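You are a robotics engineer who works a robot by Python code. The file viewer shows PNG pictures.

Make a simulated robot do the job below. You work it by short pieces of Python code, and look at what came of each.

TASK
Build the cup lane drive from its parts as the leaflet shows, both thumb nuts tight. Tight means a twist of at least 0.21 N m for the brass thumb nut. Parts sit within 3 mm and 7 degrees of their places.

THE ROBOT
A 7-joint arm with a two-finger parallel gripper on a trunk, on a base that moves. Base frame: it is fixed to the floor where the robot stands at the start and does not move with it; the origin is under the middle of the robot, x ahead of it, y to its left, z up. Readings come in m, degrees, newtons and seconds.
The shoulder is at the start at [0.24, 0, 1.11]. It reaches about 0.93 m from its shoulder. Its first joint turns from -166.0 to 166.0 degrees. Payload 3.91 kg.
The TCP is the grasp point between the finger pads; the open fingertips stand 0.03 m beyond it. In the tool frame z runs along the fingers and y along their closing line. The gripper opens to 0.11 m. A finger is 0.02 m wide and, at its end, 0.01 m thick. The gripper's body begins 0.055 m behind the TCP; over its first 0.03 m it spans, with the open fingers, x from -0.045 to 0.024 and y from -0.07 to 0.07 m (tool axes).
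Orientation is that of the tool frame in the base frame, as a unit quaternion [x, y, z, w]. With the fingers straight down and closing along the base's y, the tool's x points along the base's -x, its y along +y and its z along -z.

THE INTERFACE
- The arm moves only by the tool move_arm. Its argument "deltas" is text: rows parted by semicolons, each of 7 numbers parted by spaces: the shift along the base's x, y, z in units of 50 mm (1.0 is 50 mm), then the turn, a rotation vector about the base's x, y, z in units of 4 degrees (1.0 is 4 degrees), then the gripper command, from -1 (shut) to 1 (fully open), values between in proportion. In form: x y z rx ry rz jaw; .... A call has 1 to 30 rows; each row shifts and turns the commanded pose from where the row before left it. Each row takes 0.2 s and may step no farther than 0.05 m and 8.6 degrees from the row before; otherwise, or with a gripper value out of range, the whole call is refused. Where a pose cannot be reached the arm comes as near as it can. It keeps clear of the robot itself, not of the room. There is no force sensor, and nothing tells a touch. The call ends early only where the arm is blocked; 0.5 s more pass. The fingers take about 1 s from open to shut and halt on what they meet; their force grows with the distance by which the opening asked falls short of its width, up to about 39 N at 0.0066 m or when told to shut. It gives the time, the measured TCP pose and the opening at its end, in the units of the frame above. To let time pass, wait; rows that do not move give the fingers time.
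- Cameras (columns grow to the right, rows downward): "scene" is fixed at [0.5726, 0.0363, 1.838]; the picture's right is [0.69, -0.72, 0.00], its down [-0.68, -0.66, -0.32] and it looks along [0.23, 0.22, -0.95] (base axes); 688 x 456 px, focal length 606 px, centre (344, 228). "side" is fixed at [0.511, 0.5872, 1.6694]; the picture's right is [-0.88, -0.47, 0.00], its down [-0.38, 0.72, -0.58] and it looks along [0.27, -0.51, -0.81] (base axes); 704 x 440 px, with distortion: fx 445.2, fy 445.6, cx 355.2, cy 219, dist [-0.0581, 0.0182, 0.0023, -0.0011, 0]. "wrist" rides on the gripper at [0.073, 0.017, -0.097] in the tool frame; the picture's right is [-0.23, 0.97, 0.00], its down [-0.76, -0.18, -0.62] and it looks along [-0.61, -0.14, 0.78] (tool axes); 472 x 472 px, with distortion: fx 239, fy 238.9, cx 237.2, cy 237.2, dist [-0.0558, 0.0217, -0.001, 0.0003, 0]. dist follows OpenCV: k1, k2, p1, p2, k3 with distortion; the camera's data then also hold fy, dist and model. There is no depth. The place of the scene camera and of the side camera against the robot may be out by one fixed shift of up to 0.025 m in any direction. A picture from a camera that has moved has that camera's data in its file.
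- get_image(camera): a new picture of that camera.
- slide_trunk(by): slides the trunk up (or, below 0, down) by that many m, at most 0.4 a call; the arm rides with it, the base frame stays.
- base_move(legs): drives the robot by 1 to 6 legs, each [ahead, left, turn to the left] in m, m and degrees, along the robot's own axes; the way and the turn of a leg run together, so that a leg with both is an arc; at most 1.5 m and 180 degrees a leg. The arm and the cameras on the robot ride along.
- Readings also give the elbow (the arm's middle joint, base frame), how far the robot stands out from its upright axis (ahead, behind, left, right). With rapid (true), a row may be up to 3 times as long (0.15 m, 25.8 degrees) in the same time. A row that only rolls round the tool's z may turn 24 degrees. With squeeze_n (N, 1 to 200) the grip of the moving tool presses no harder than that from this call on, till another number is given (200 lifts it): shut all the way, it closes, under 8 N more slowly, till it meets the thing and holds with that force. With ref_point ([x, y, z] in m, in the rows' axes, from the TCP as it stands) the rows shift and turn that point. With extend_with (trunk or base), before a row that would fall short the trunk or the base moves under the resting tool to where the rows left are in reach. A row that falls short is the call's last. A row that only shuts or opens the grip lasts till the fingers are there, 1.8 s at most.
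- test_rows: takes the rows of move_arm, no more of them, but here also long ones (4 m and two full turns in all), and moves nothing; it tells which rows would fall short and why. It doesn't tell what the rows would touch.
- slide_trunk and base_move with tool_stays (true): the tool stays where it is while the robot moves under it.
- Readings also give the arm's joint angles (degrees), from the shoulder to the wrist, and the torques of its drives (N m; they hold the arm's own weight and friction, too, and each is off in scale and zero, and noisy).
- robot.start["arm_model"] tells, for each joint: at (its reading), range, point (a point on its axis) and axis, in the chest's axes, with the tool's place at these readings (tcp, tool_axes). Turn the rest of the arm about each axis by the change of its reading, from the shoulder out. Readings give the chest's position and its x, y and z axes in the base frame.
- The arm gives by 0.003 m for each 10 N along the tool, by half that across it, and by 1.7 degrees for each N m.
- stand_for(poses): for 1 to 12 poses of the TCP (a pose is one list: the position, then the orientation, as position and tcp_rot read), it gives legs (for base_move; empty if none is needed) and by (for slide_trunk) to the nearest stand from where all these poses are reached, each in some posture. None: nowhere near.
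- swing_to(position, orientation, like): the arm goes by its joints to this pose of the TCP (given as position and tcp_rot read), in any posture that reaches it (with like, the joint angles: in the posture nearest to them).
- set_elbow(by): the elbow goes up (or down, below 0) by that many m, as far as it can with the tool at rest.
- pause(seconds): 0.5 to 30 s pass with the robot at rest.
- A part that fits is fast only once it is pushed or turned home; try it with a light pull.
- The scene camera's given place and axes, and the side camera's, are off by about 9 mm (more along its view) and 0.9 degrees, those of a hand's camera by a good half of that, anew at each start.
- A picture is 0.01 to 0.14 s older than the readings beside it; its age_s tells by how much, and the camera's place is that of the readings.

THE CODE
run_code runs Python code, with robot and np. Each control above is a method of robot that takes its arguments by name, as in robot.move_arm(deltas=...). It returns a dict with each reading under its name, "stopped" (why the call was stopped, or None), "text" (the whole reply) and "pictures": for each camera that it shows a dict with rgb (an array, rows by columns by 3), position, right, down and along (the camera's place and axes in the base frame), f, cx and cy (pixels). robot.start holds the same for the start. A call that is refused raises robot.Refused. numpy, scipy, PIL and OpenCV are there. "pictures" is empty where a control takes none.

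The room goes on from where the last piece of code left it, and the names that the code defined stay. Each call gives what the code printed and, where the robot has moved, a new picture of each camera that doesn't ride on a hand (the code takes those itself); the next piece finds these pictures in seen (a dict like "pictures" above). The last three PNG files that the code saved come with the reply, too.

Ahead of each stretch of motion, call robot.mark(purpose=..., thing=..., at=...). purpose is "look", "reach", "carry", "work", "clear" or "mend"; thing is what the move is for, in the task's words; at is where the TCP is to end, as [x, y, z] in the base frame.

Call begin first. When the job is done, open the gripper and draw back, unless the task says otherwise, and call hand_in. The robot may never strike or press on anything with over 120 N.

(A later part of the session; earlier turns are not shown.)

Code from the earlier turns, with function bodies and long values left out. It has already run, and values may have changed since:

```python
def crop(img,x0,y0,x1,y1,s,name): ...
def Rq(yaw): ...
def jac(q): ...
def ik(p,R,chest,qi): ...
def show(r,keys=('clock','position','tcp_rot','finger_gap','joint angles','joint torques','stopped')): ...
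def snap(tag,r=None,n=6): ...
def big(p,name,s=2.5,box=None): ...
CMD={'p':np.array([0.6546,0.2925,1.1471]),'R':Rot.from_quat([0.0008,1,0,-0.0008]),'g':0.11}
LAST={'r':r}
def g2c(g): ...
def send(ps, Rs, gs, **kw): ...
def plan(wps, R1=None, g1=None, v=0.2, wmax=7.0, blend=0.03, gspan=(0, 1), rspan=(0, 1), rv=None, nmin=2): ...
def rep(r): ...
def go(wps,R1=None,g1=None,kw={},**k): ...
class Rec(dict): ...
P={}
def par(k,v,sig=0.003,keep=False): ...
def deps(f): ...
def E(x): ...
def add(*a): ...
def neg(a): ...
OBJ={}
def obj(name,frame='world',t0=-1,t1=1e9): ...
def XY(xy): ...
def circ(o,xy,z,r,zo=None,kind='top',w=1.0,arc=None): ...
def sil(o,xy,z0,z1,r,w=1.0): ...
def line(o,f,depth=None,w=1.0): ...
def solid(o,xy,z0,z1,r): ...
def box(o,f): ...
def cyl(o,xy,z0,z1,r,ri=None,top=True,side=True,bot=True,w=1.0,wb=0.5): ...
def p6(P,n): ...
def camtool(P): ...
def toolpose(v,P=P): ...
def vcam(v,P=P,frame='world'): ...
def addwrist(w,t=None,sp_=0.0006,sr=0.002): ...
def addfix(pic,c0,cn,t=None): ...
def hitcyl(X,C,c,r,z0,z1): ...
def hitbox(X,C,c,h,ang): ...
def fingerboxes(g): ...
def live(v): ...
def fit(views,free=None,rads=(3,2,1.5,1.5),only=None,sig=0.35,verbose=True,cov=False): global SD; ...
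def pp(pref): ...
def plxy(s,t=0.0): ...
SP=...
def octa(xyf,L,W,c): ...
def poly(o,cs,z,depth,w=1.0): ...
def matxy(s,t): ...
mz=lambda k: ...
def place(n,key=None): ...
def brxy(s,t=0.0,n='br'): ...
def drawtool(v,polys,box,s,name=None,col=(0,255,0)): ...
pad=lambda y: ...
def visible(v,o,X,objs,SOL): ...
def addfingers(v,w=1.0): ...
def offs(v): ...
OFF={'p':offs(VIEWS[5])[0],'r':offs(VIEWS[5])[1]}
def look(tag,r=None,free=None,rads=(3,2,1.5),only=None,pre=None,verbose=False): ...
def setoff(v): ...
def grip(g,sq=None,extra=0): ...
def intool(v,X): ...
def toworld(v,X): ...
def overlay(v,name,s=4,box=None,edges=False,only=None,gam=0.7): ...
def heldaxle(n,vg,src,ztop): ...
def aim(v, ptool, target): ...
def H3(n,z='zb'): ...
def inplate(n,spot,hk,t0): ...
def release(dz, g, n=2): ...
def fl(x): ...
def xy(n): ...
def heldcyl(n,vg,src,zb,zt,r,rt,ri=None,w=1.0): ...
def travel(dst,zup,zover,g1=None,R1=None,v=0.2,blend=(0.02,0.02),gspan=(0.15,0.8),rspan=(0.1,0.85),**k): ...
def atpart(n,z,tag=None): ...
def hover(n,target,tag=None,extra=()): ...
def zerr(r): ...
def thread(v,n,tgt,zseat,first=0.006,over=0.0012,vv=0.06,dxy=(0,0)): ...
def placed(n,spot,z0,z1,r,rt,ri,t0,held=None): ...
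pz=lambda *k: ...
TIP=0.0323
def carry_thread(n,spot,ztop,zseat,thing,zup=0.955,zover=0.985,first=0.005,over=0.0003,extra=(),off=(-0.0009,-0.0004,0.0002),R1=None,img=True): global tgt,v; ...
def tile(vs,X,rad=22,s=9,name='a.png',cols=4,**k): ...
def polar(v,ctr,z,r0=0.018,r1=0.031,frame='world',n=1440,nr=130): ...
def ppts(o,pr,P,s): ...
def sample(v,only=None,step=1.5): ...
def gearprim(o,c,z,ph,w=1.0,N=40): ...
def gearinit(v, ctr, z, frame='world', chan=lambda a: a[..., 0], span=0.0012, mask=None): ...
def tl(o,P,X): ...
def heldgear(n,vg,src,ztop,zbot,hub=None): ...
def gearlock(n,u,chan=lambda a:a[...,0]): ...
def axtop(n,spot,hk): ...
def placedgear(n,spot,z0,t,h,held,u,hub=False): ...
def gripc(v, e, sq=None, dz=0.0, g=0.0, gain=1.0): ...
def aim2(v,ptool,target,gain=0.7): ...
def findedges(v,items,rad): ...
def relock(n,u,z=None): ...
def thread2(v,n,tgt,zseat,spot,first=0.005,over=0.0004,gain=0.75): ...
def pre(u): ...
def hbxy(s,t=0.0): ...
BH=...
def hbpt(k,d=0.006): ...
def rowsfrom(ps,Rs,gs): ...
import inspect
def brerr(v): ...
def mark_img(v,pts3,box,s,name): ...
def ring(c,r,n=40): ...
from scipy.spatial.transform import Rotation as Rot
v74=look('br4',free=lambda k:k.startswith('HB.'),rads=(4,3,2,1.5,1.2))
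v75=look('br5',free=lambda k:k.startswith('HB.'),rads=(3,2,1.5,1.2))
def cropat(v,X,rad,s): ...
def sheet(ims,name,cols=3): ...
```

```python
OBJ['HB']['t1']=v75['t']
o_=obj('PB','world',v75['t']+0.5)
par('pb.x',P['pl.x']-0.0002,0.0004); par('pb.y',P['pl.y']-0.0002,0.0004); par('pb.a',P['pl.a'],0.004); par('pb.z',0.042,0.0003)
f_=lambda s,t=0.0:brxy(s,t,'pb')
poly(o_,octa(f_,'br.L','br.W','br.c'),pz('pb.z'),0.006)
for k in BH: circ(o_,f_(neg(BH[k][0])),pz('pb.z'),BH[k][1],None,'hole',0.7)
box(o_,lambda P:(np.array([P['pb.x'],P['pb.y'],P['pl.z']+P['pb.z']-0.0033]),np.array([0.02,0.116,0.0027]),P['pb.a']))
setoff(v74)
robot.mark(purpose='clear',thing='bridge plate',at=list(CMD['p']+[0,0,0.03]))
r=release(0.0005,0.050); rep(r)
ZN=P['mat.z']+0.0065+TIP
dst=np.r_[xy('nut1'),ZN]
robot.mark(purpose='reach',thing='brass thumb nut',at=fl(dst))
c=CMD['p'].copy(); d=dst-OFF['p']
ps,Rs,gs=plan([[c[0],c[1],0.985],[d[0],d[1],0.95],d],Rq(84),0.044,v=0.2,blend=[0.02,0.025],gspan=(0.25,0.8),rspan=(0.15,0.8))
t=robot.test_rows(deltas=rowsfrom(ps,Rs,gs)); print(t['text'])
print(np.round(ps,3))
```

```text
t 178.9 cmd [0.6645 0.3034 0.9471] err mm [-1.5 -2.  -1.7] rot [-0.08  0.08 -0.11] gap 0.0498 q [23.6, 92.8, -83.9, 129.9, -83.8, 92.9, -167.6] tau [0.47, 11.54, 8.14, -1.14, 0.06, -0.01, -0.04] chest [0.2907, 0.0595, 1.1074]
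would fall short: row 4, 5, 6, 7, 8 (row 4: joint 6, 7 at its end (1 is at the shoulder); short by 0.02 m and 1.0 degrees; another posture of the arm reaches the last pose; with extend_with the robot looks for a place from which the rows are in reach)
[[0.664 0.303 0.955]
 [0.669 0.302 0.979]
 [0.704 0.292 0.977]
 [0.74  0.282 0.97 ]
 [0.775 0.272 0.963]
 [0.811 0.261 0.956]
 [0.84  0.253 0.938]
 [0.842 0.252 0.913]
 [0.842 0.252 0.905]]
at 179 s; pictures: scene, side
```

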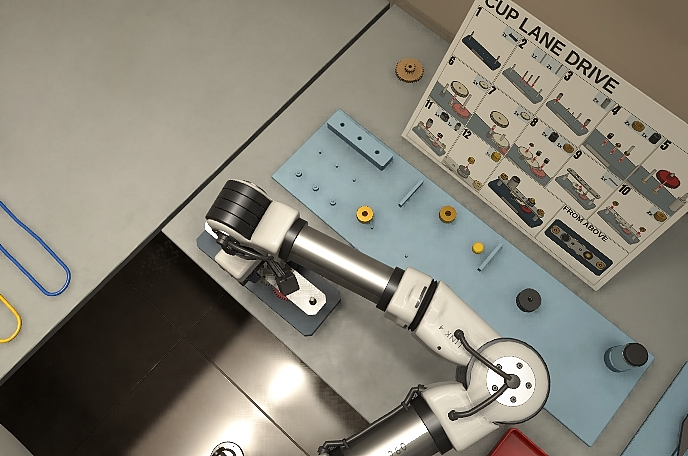

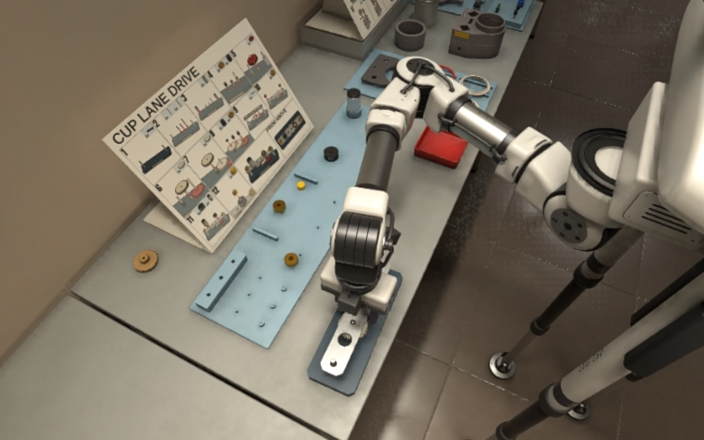

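```python
print(v75['w'].keys())
for yaw in (70,60,50):
    ps,Rs,gs=plan([[c[0],c[1],0.985],[d[0],d[1],0.95],d],Rq(yaw),0.044,v=0.18,blend=[0.02,0.025],gspan=(0.25,0.8),rspan=(0.12,0.7))
    t=robot.test_rows(deltas=rowsfrom(ps,Rs,gs)); print(yaw,len(ps),t['text'])
```

```text
dict_keys(['position', 'right', 'down', 'along', 'f', 'cx', 'cy', 'fy', 'dist', 'model', 'age_s', 'rgb', 'f32', 'tag', 'tcp', 'quat', 'gap', 'q', 'tau', 'cmd'])
70 10 would fall short: row 8 (row 8: joint 7 at its end (1 is at the shoulder); short by 0.013 m and 0.0 degrees; another posture of the arm reaches the last pose; with extend_with the robot looks for a place from which the rows are in reach)
60 12 every row is in reach
50 15 every row is in reach
at 179 s; pictures: scene, side
```

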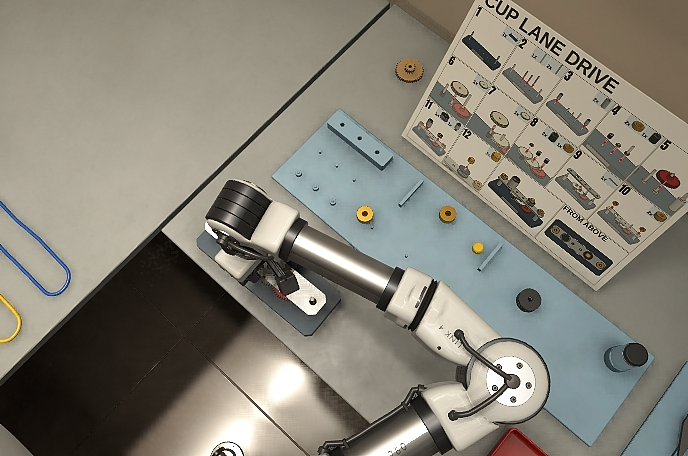

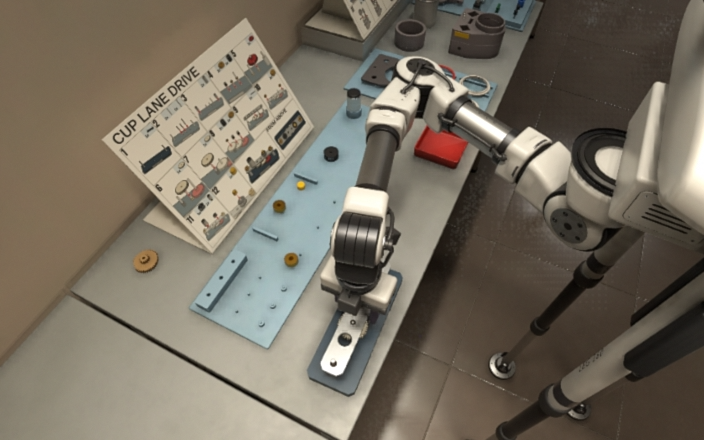

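```python
ps,Rs,gs=plan([[c[0],c[1],0.985],[d[0],d[1],0.95],d],Rq(60),0.044,v=0.18,blend=[0.02,0.025],gspan=(0.25,0.8),rspan=(0.12,0.7))
r=send(ps,Rs,gs); rep(r)
v76,e=atpart('nut1',P['mat.z']+0.0166)
pp('nut')
overlay(v76,'a.png',2)
```

```text
t 181.8 cmd [0.8416 0.2524 0.9047] err mm [ 0.2 -0.8 -0.2] rot [0.1  0.06 0.26] gap 0.0446 q [29.8, 90.4, -90.2, 105.9, -89.7, 89.6, -164.3] tau [0.66, 14.93, 9.34, -0.27, 0.05, 0.01, -0.02] chest [0.2908, 0.0595, 1.1074]
v76 nut1 down true [0.8403 0.2504 0.9035] off mm [-1.31 -1.97 -1.14] deg [-0.01  0.06  0.29] sd [np.float64(0.1), np.float64(0.14), np.float64(0.2)] mad 0.38
nut1 in tool mm [-0.36 -0.73 20.9 ]
nut.z=16.64(0.00)  nut.h=11.72(0.00)  nut.r=13.85(0.00)  nut.ri=4.97(0.00)  nut1.x=841.06(0.12)  nut1.y=250.39(0.19)  nut2.x=936.64(0.00)  nut2.y=149.52(0.00)  nut.rt=13.67(0.00)
at 182 s; pictures: scene, side, a.png
```

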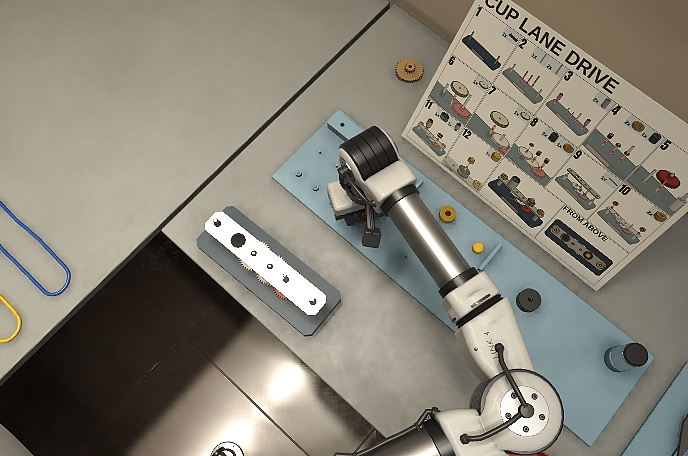

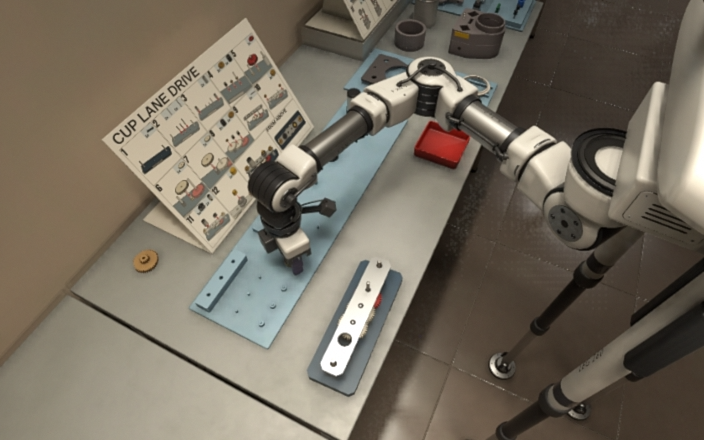

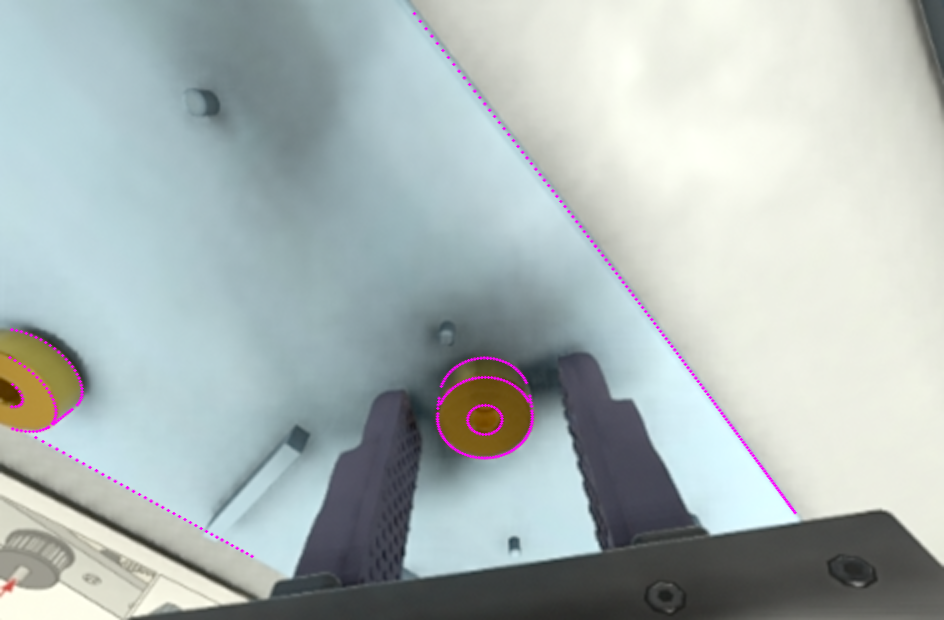

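```python
setoff(v76)
r=gripc(v76,e,sq=20,dz=0.0006)
# held-nut model
def heldnut(n,vg,src,dz=0.0):
    c=xy(src); top=intool(vg,[c[0],c[1],P['mat.z']+P['nut.z']])
    o=obj(n,'tool',vg['t']+0.5); par(n+'.x',top[0],0.001); par(n+'.y',-0.0001,0.0005); par(n+'.zt',top[2]+dz,0.001)
    par(n+'.tx',0,0.004); par(n+'.ty',0,0.002)
    o['tilt']=lambda P,n=n:(P[n+'.tx'],P[n+'.ty'],P[n+'.zt'])
    zb=add(n+'.zt','nut.h')
    circ(o,n,n+'.zt','nut.rt',zb,'top',1.0); circ(o,n,n+'.zt','nut.ri',None,'hole',1.0)
    circ(o,n,zb,'nut.r',n+'.zt','bot',0.3); sil(o,n,n+'.zt',zb,'nut.r',1.0); solid(o,n,n+'.zt',zb,'nut.r')
    OBJ[src]['t1']=vg['t']; return o
heldnut('Hn1',v76,'nut1',0.0006)
def nutb(n): return np.array([P[n+'.x'],P[n+'.y'],P[n+'.zt']+P['nut.z']])
ZS=P['pl.z']+0.0585
Rt=Rq(96)
tgt=np.r_[SP['s1'](P),ZS+0.004]
dst=tgt-Rt.apply(nutb('Hn1'))
robot.mark(purpose='carry',thing='brass thumb nut',at=fl(dst))
c=CMD['p'].copy(); d=dst-OFF['p']
ps,Rs,gs=plan([[c[0],c[1],0.96],[d[0],d[1],0.998],d],Rt,0.0,v=0.18,blend=[0.025,0.012],rspan=(0.3,0.93))
t=robot.test_rows(deltas=rowsfrom(ps,Rs,gs)); print(len(ps),t['text']); print(np.round(ps,3))
if 'every row' in t['text'] and 0.024<r['finger_gap']<0.029:
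    r=send(ps,Rs,gs); rep(r)
    v77=look('n1 hover',free=lambda k:k.startswith('Hn1.') or k.startswith('pb.'),rads=(4,3,2,1.5,1.2))
    pp('Hn1'); pp('pb'); print((toworld(v77,nutb('Hn1'))-tgt)*1e3)
    overlay(v77,'a.png',2)
```

```text
t 183.2 cmd [0.842  0.2521 0.9053] err mm [-0.4 -1.3 -0.1] rot [ 0.06 -0.1  -0.16] gap 0.0272 q [29.9, 90.5, -90.1, 105.8, -89.6, 89.6, -164.1] tau [0.35, 14.58, 9.32, -0.52, 0.08, -0.03, -0.06] chest [0.2908, 0.0595, 1.1074]
12 every row is in reach
[[0.842 0.252 0.911]
 [0.842 0.252 0.928]
 [0.837 0.256 0.954]
 [0.814 0.275 0.966]
 [0.788 0.297 0.971]
 [0.762 0.318 0.976]
 [0.737 0.339 0.982]
 [0.711 0.36  0.987]
 [0.685 0.381 0.992]
 [0.664 0.399 0.996]
 [0.657 0.404 0.985]
 [0.657 0.404 0.98 ]]
t 186.0 cmd [0.6574 0.4042 0.9797] err mm [-1.  -1.5  0.1] rot [0.23 0.26 0.  ] gap 0.0268 q [6.4, 96.6, -81.9, 115.8, -80.4, 94.1, -165.8] tau [0.13, 13.36, 9.07, -1.81, 0.09, -0.04, -0.09] chest [0.2902, 0.0582, 1.1042]
v77 n1 hover true [0.656  0.4016 0.9794] off mm [-1.33 -2.54 -0.33] deg [0.14 0.2  0.02] sd [np.float64(0.14), np.float64(0.12), np.float64(0.14)] mad 0.17
Hn1.x=-0.86(0.25)  Hn1.y=-0.17(0.07)  Hn1.zt=22.22(0.40)  Hn1.tx=0.17(3.87)  Hn1.ty=0.00(1.99)
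pb.x=663.49(0.10)  pb.y=302.51(0.07)  pb.a=73.40(1.19)  pb.z=42.16(0.19)
[-0.1359  0.0225  0.049 ]
at 186 s; pictures: scene, side, a.png
```

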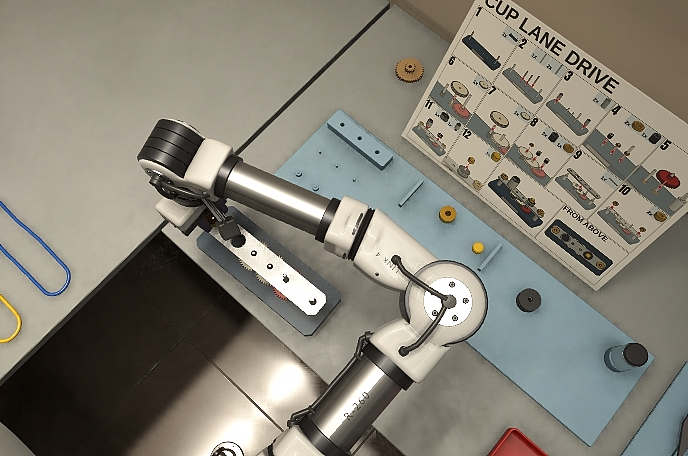

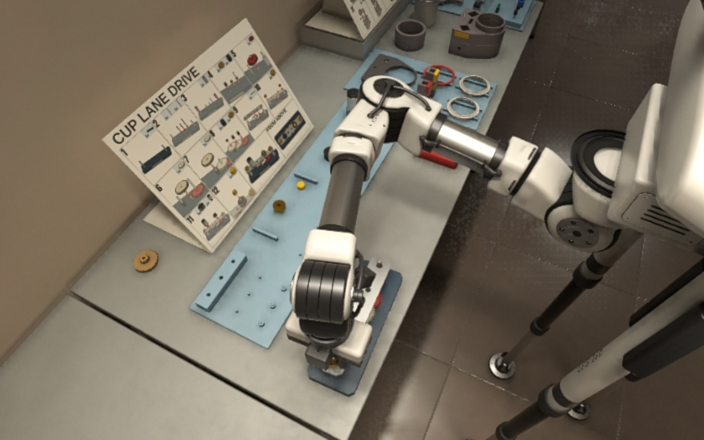

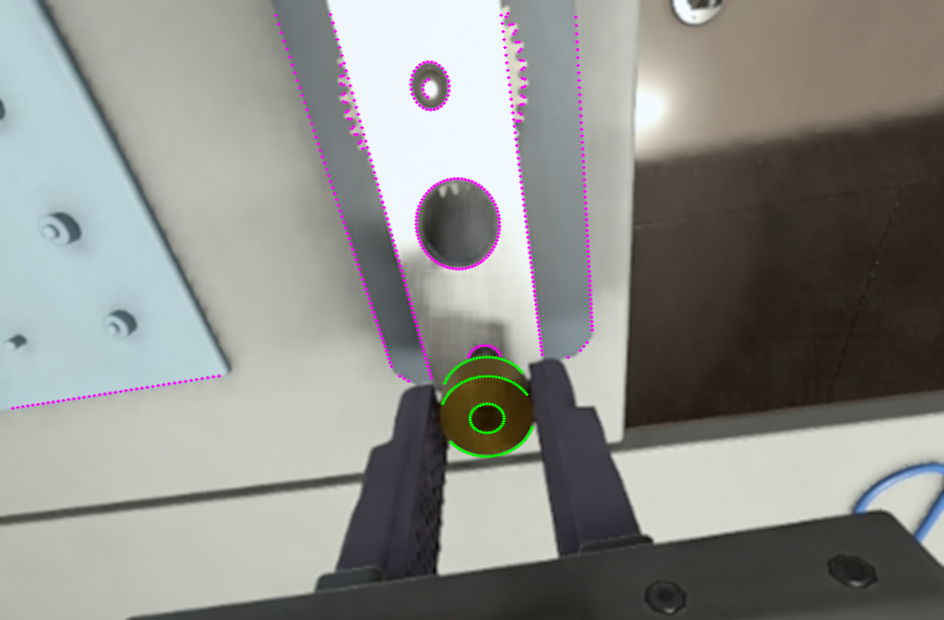

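```python
setoff(v77)
robot.mark(purpose='work',thing='brass thumb nut',at=fl(CMD['p']+[0,0,-0.02]))
def nutstate(v,n,spot):
    b=toworld(v,nutb(n)); s=SP[spot](P); o=offs(v)
    print('   nut bottom above plate %.2f  xy err'%((b[2]-P['pl.z'])*1e3),np.round((b[:2]-s)*1e3,2),'give z %.2f'%(o[0][2]*1e3))
    return b,o[0]
p=CMD['p'].copy()
r=send([p+[0.0001,0,-d] for d in (0.0015,0.0035,0.0055,0.007)],[CMD['R']]*4,[0.0]*4); rep(r)
v78=look('n1 touch',free=lambda k:k.startswith('Hn1.'),rads=(3,2,1.5,1.2)); nutstate(v78,'Hn1','s1'); pp('Hn1')
overlay(v78,'a.png',4,box=(170,130,320,260))
```

```text
t 187.1 cmd [0.6575 0.4042 0.9727] err mm [-1.8  0.8 -1.1] rot [0.23 0.26 0.  ] gap 0.0268 q [6.4, 96.1, -82.7, 116.0, -81.2, 93.6, -165.7] tau [0.42, 12.96, 8.92, -1.3, 0.0, -0.07, -0.04] chest [0.2901, 0.0583, 1.1042]
v78 n1 touch true [0.6561 0.4041 0.9722] off mm [-1.33 -0.07 -0.49] deg [ 0.14  0.21 -0.02] sd [np.float64(0.08), np.float64(0.13), np.float64(0.15)] mad 0.2
   nut bottom above plate 55.21  xy err [-0.02  2.65] give z -0.49
Hn1.x=-1.01(0.25)  Hn1.y=-0.22(0.07)  Hn1.zt=22.40(0.40)  Hn1.tx=0.26(3.88)  Hn1.ty=0.01(1.99)
at 187 s; pictures: scene, side, a.png
```

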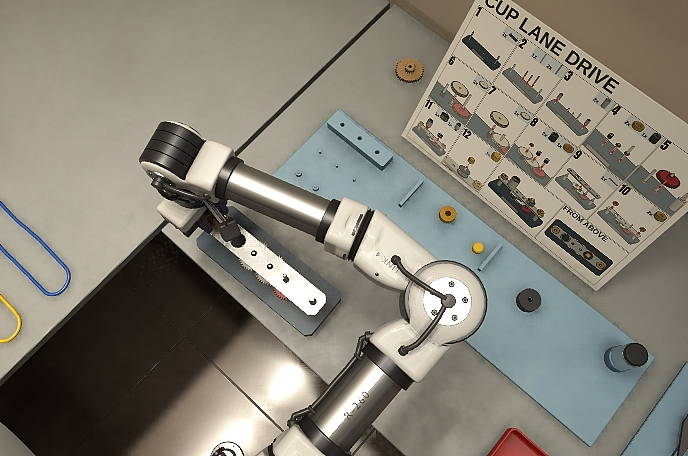

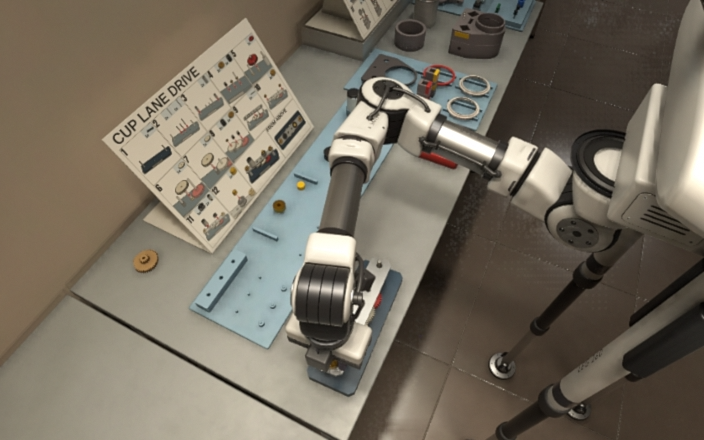

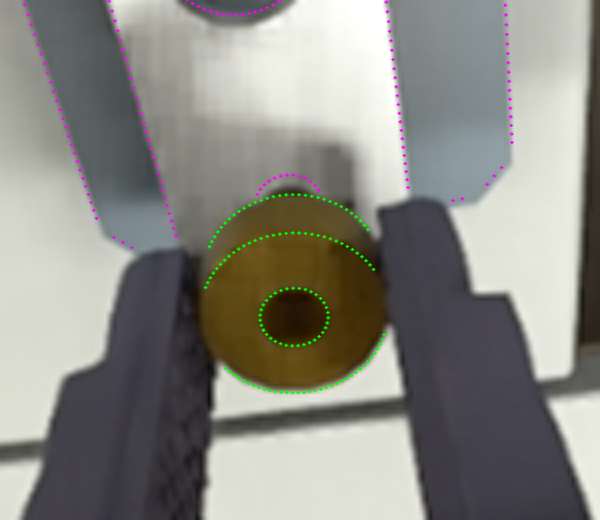

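```python
def refit(v,free=None,rads=(4,3,2,1.5,1.2)):
    p=v['w']['cmd'][0]+OFF['p']
    for k,x in zip('xyz',p-v['p0']): P[v['n']+'.'+k]=x
    fit([v],free=lambda k:k.startswith(v['n']+'.') or (free is not None and free(k)),rads=rads,verbose=False)
    o=offs(v); print(v['n'],'true',toolpose(v)[0],'off mm',np.round(o[0]*1000,2),'deg',np.round(np.degrees(o[1]),2),'mad',round(float(np.median(np.abs(np.concatenate([i['r'][i['wt']>0.3] for i in v['items']]))))*1.48,2), 'n',sum((i['wt']>0.3).sum() for i in v['items']))
def _pre(v):
    p=CMD['p']+OFF['p']
    if np.linalg.norm(p-v['p0'])<0.0045:
        for k,x in zip('xyz',p-v['p0']): P[v['n']+'.'+k]=x*0.9
def look2(tag,**k):
    k.setdefault('rads',(4,3,2,1.5,1.2)); return look(tag,pre=_pre,**k)
refit(v78,lambda k:k.startswith('Hn1.')); nutstate(v78,'Hn1','s1'); pp('Hn1')
overlay(v78,'a.png',2)
```

```text
v78 true [0.6562 0.4023 0.9723] off mm [-1.24 -1.9  -0.4 ] deg [0.11 0.19 0.  ] mad 0.18 n 518
   nut bottom above plate 55.30  xy err [0.09 0.8 ] give z -0.40
Hn1.x=-1.01(0.25)  Hn1.y=-0.22(0.07)  Hn1.zt=22.40(0.40)  Hn1.tx=0.26(3.88)  Hn1.ty=0.01(1.99)
at 187 s; pictures: a.png
```

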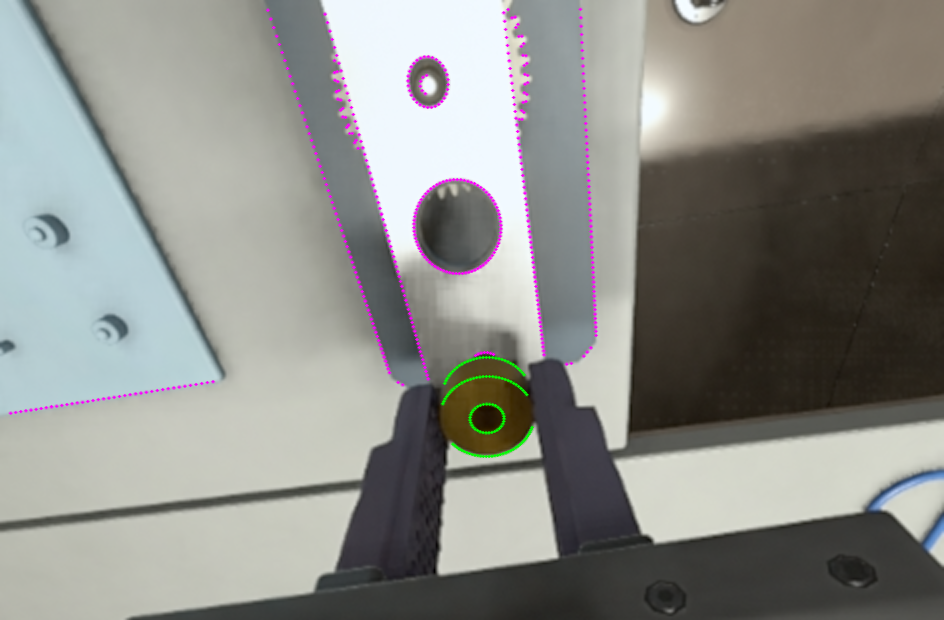

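```python
setoff(v78)
p=CMD['p'].copy()
r=send([p+[0,-0.0005,-d] for d in (0.001,0.002,0.003)],[CMD['R']]*3,[0.0]*3); rep(r)
v79=look2('n1 touch2',free=lambda k:k.startswith('Hn1.')); nutstate(v79,'Hn1','s1'); pp('Hn1')
overlay(v79,'a.png',2)
```

```text
t 188.1 cmd [0.6575 0.4037 0.9697] err mm [-1.2 -2.5 -0.2] rot [0.32 0.18 0.  ] gap 0.0268 q [6.6, 95.9, -82.9, 116.2, -81.5, 93.4, -165.7] tau [0.34, 13.16, 8.48, -1.67, 0.06, 0.24, -0.02] chest [0.2901, 0.0583, 1.1042]
v79 n1 touch2 true [0.6564 0.4014 0.9696] off mm [-1.11 -2.22 -0.07] deg [ 0.2   0.19 -0.01] sd [np.float64(0.06), np.float64(0.08), np.float64(0.12)] mad 0.17
   nut bottom above plate 52.62  xy err [0.21 0.05] give z -0.07
Hn1.x=-1.02(0.24)  Hn1.y=-0.21(0.07)  Hn1.zt=22.41(0.38)  Hn1.tx=0.37(3.86)  Hn1.ty=0.02(1.99)
at 188 s; pictures: scene, side, a.png
```

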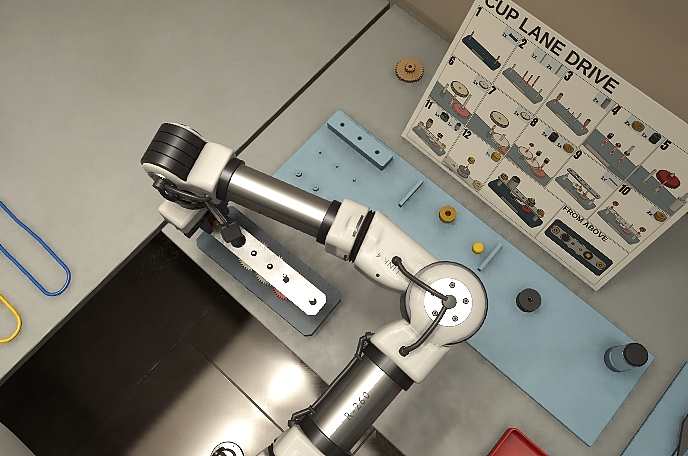

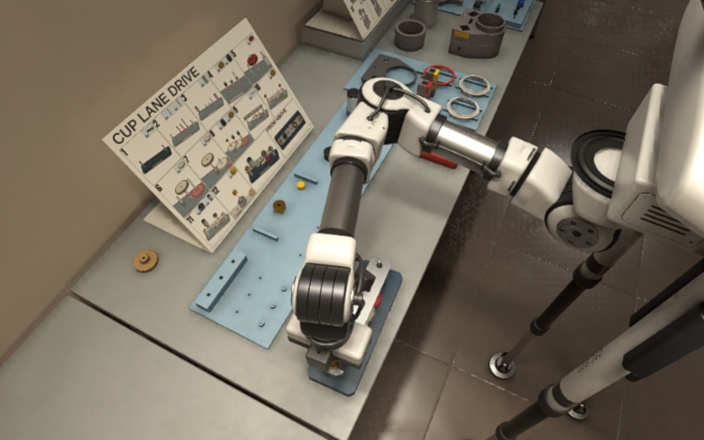

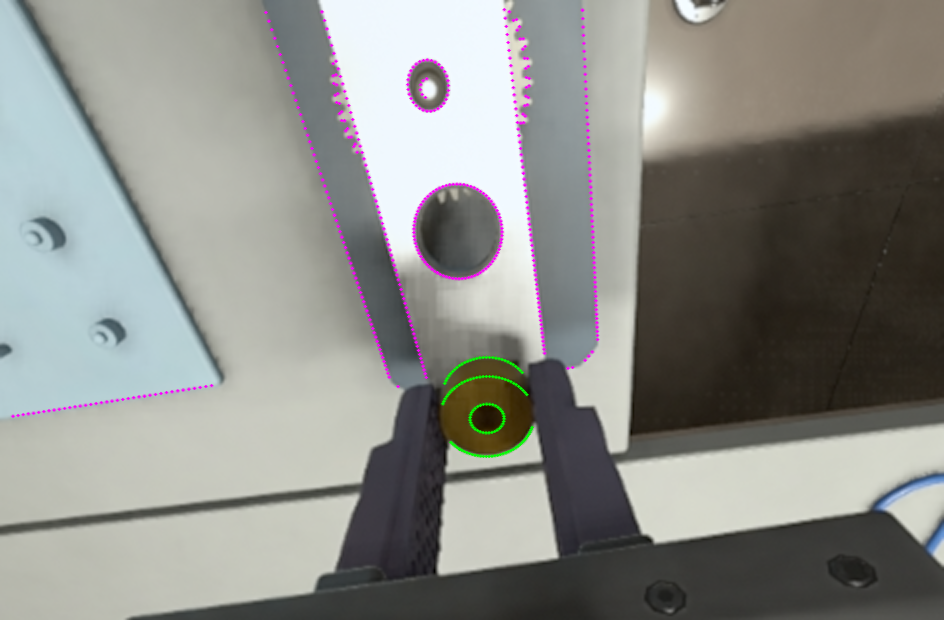

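```python
p=CMD['p'].copy()
r=send([p+[0,0,-d] for d in (0.001,0.002)],[CMD['R']]*2,[0.0]*2); rep(r)
v80=look2('n1 touch3',free=lambda k:k.startswith('Hn1.')); nutstate(v80,'Hn1','s1'); pp('Hn1')
```

```text
t 188.8 cmd [0.6575 0.4037 0.9677] err mm [-1.5 -0.7 -1.4] rot [0.23 0.26 0.  ] gap 0.0268 q [6.5, 95.7, -83.2, 116.3, -81.7, 93.2, -165.7] tau [0.69, 13.03, 8.81, -1.21, -0.08, 0.01, -0.04] chest [0.2901, 0.0583, 1.1042]
v80 n1 touch3 true [0.6563 0.4015 0.9669] off mm [-1.17 -2.15 -0.79] deg [ 0.11  0.17 -0.01] sd [np.float64(0.06), np.float64(0.08), np.float64(0.11)] mad 0.15
   nut bottom above plate 49.94  xy err [0.17 0.02] give z -0.79
Hn1.x=-0.99(0.24)  Hn1.y=-0.21(0.07)  Hn1.zt=22.37(0.38)  Hn1.tx=0.23(3.86)  Hn1.ty=-0.04(1.99)
at 189 s; pictures: scene, side
```

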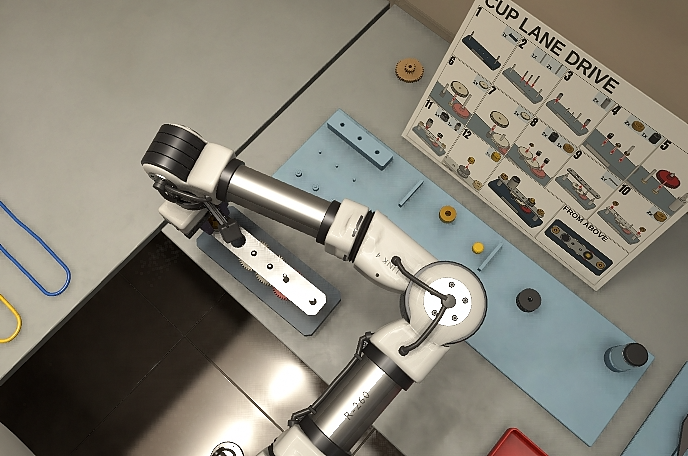

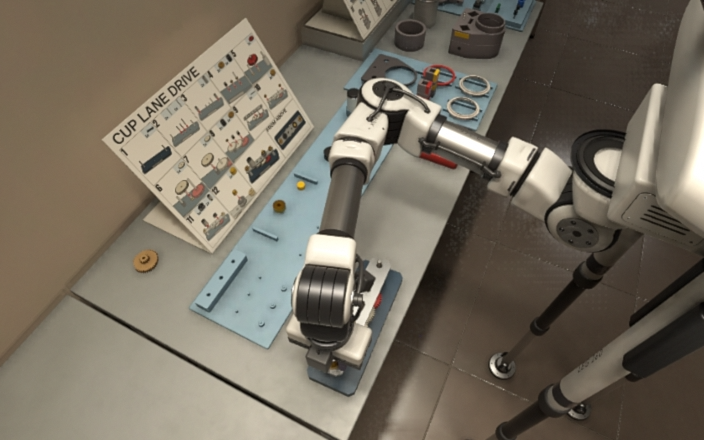

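```python
p=CMD['p'].copy()
r=send([p+[0,0,-d] for d in (0.0012,0.0024,0.0035)],[CMD['R']]*3,[0.0]*3); rep(r)
v81=look2('n1 touch4',free=lambda k:k.startswith('Hn1.')); nutstate(v81,'Hn1','s1'); pp('Hn1')
overlay(v81,'a.png',2)
crop(robot.get_image(camera='side')['pictures']['side']['rgb'],290,320,390,410,9,'b.png')
```

```text
t 189.6 cmd [0.6575 0.4037 0.9642] err mm [-1.7 -1.3  0.3] rot [0.23 0.26 0.  ] gap 0.0268 q [6.5, 95.6, -83.5, 116.4, -82.0, 93.0, -165.7] tau [0.66, 12.92, 8.85, -1.2, -0.06, 0.02, -0.02] chest [0.2901, 0.0583, 1.1042]
v81 n1 touch4 true [0.6563 0.4016 0.9643] off mm [-1.16 -2.06  0.13] deg [ 0.15  0.18 -0.01] sd [np.float64(0.06), np.float64(0.07), np.float64(0.11)] mad 0.16
   nut bottom above plate 47.52  xy err [ 0.15 -0.01] give z 0.13
Hn1.x=-0.85(0.23)  Hn1.y=-0.17(0.07)  Hn1.zt=22.20(0.38)  Hn1.tx=-0.07(3.85)  Hn1.ty=-0.02(1.99)
at 190 s; pictures: scene, side, a.png, b.png
```

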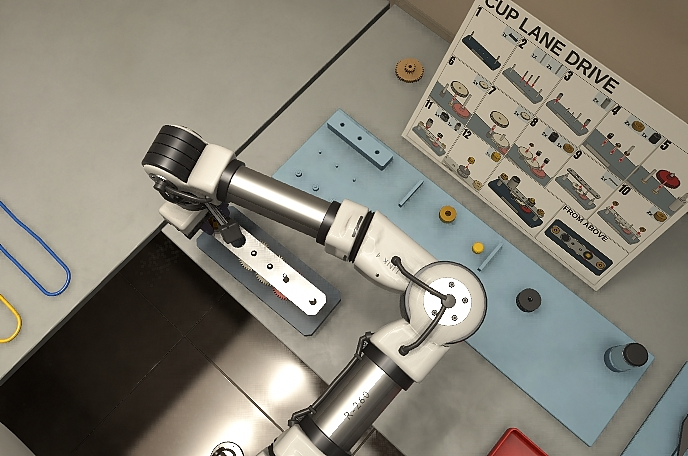

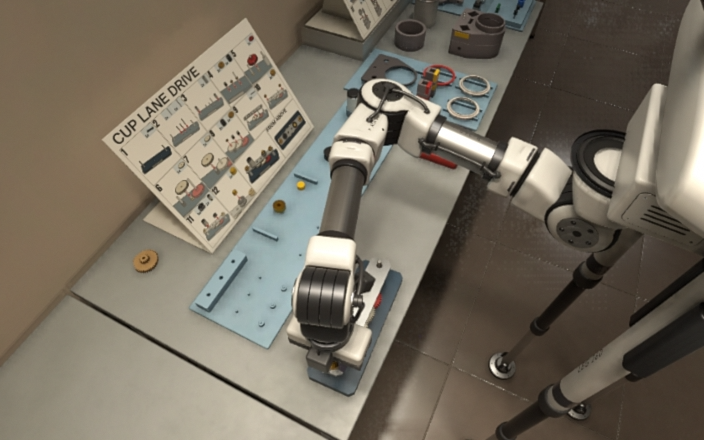

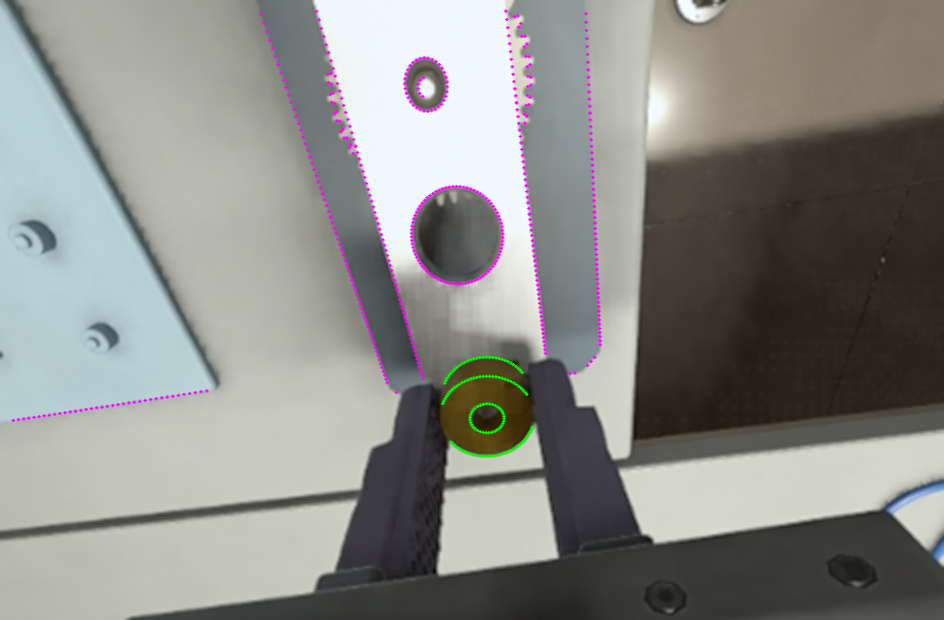

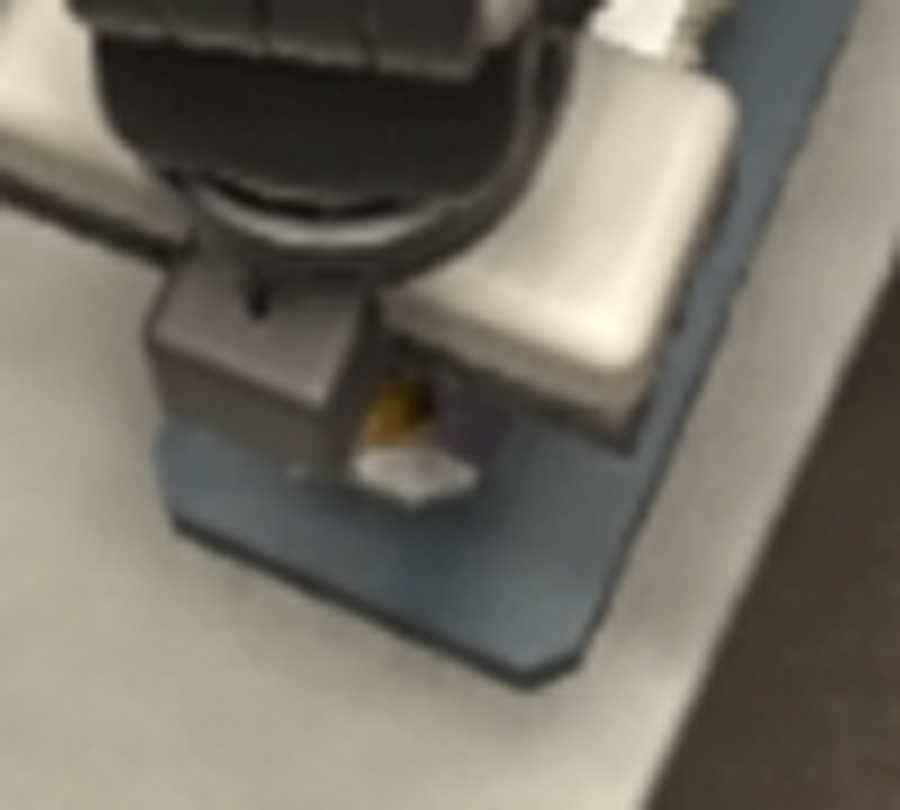

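```python
p=CMD['p'].copy()
r=send([p+[0,0,-d] for d in (0.0013,0.0025)],[CMD['R']]*2,[0.0]*2); rep(r)
v82=look2('n1 touch5',free=lambda k:k.startswith('Hn1.')); nutstate(v82,'Hn1','s1'); pp('Hn1')
overlay(v82,'a.png',6,box=(190,160,300,250))
```

```text
t 190.1 cmd [0.6575 0.4037 0.9617] err mm [-1.9 -1.1  2.4] rot [0.32 0.18 0.  ] gap 0.0268 q [6.6, 95.5, -83.6, 116.4, -82.1, 92.9, -165.7] tau [1.64, 11.97, 6.58, -1.42, -0.25, 0.43, -0.06] chest [0.2898, 0.0583, 1.1044]
v82 n1 touch5 true [0.6561 0.4017 0.964 ] off mm [-1.34 -1.98  2.28] deg [0.27 0.18 0.02] sd [np.float64(0.06), np.float64(0.07), np.float64(0.11)] mad 0.16
   nut bottom above plate 46.84  xy err [-0.06  0.31] give z 2.28
Hn1.x=-1.00(0.24)  Hn1.y=-0.16(0.07)  Hn1.zt=22.54(0.38)  Hn1.tx=-0.41(3.85)  Hn1.ty=-0.01(1.99)
at 190 s; pictures: scene, side, a.png
```

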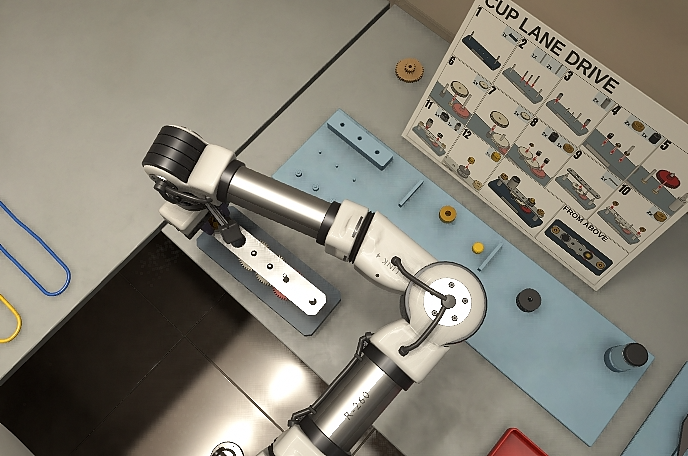

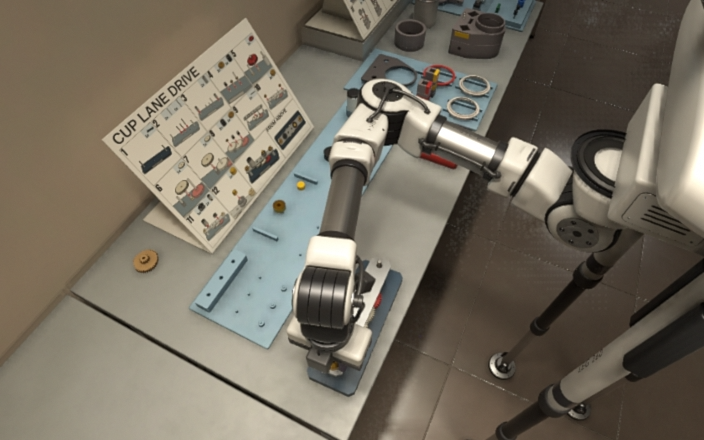

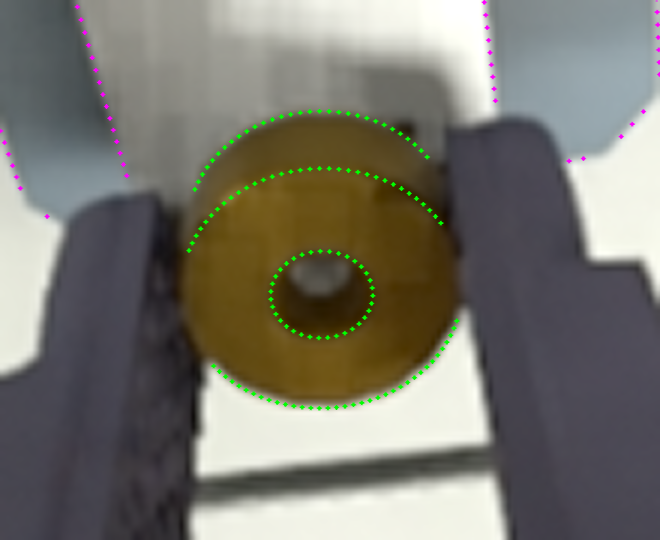

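```python
def yawof(R):
    M=R.as_matrix(); return np.degrees(np.arctan2(-M[1,0],-M[0,0]))
def turnrows(deg,dz,ecc,step=22.0,g=None,ease=True):
    # clockwise (deg>0) about the vertical through the tool-frame point ecc
    p0=CMD['p'].copy(); R0=CMD['R']; e3=np.array([ecc[0],ecc[1],0.0]); ax=p0+R0.apply(e3)
    a=abs(deg)
    if ease and a>2*step:
        n=int(np.ceil((a-step)/step)); s=a/(n+1); inc=[s/2]+[s]*n+[s/2]
    else:
        n=int(np.ceil(a/step)); inc=[a/n]*n
    cum=np.cumsum(inc)*np.sign(deg); ps=[];Rs=[]
    for c_ in cum:
        R=Rot.from_euler('z',-c_,degrees=True)*R0; ps.append(ax-R.apply(e3)+[0,0,dz*c_/deg]); Rs.append(R)
    return ps,Rs,[CMD['g'] if g is None else g]*len(ps)
ecc=(-0.00095,-0.00017)
ps,Rs,gs=turnrows(170,0.0,ecc,step=18)
try:
    r=send(ps,Rs,gs); rep(r)
    OFF['p']=np.array([-0.0012,-0.0021,0.001])
    v83=look2('n1 turn1',free=lambda k:k.startswith('Hn1.')); nutstate(v83,'Hn1','s1'); pp('Hn1')
    overlay(v83,'a.png',2)
except robot.Refused as ex: print('refused',ex)
```

```text
t 192.7 cmd [0.6574 0.4056 0.9617] err mm [-2.  -2.7  1. ] rot [-0.18  0.14  0.1 ] gap 0.0268 q [6.7, 107.0, -90.6, 116.1, -74.7, 82.2, 2.0] tau [0.65, 12.63, 7.35, -2.2, -0.05, -0.17, -0.09] chest [0.2872, 0.0598, 1.1029]
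v83 n1 turn1 true [0.6562 0.4036 0.9628] off mm [-1.23 -2.01  1.13] deg [-0.26  0.2   0.23] sd [np.float64(0.14), np.float64(0.12), np.float64(0.16)] mad 0.28
   nut bottom above plate 46.02  xy err [ 0.04 -0.09] give z 1.13
Hn1.x=-0.90(0.23)  Hn1.y=-0.18(0.07)  Hn1.zt=22.21(0.38)  Hn1.tx=0.11(3.86)  Hn1.ty=0.05(1.99)
at 193 s; pictures: scene, side, a.png
```

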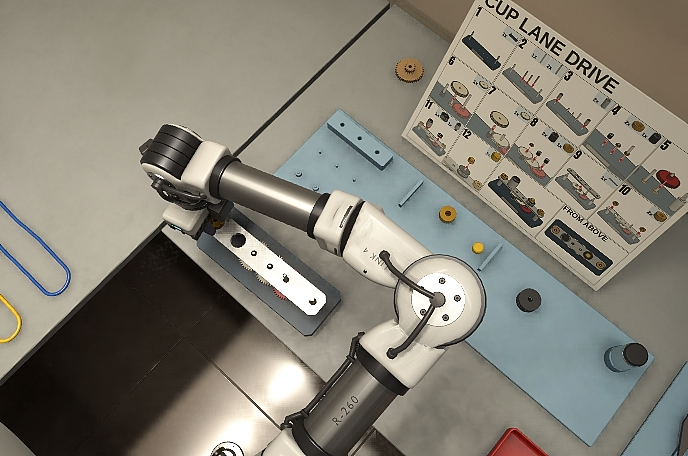

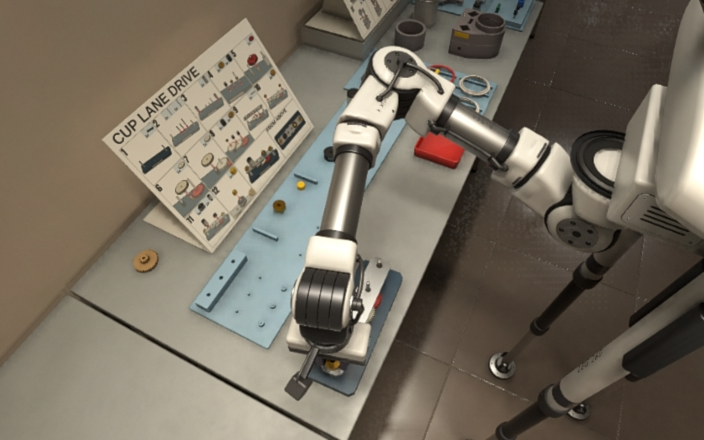

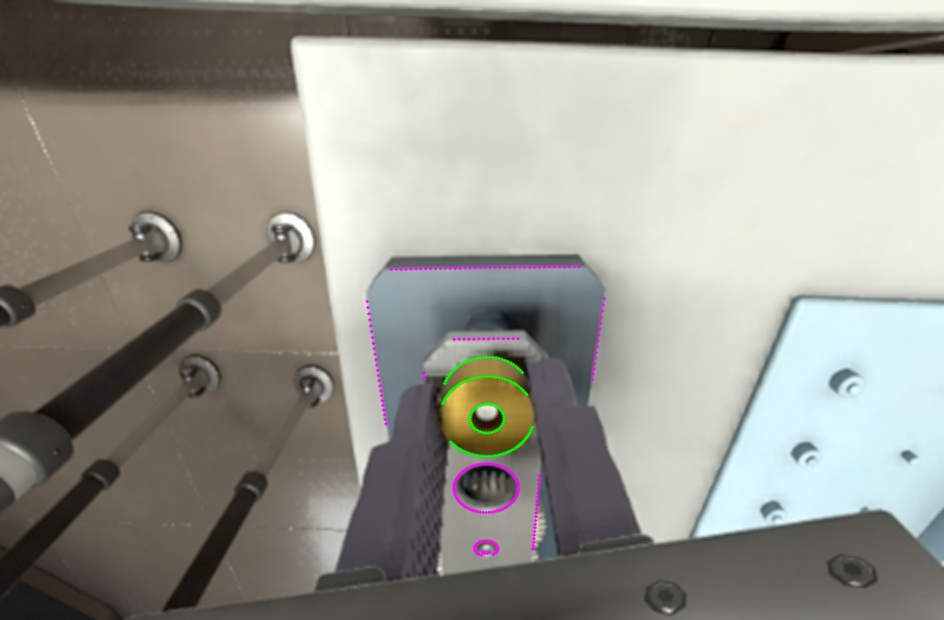

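```python
ps,Rs,gs=turnrows(164,-0.0004,ecc,step=22)
r=send(ps,Rs,gs); rep(r)
OFF['p']=np.array([-0.0012,-0.0021,0.0004])
v84=look2('n1 turn2',free=lambda k:k.startswith('Hn1.')); nutstate(v84,'Hn1','s1'); pp('Hn1')
overlay(v84,'a.png',2)
print(r["joints allow a turn about the tool's z of"])
```

```text
t 194.8 cmd [0.6579 0.4037 0.9613] err mm [-0.9 -0.7  1.2] rot [ 0.3  -0.17 -0.15] gap 0.0268 q [6.8, 112.8, -94.6, 116.6, -71.3, 75.9, 164.6] tau [0.61, 11.61, 6.17, -1.7, 0.45, 0.18, 0.01] chest [0.288, 0.0586, 1.1053]
v84 n1 turn2 true [0.6564 0.4017 0.9625] off mm [-1.5  -2.07  1.15] deg [ 0.24 -0.13 -0.  ] sd [np.float64(0.06), np.float64(0.07), np.float64(0.1)] mad 0.18
   nut bottom above plate 45.89  xy err [-0.05  0.29] give z 1.15
Hn1.x=-1.09(0.24)  Hn1.y=-0.19(0.07)  Hn1.zt=21.96(0.37)  Hn1.tx=-0.10(3.85)  Hn1.ty=-0.04(1.99)
[10.0, -340.0]
at 195 s; pictures: scene, side, a.png
```

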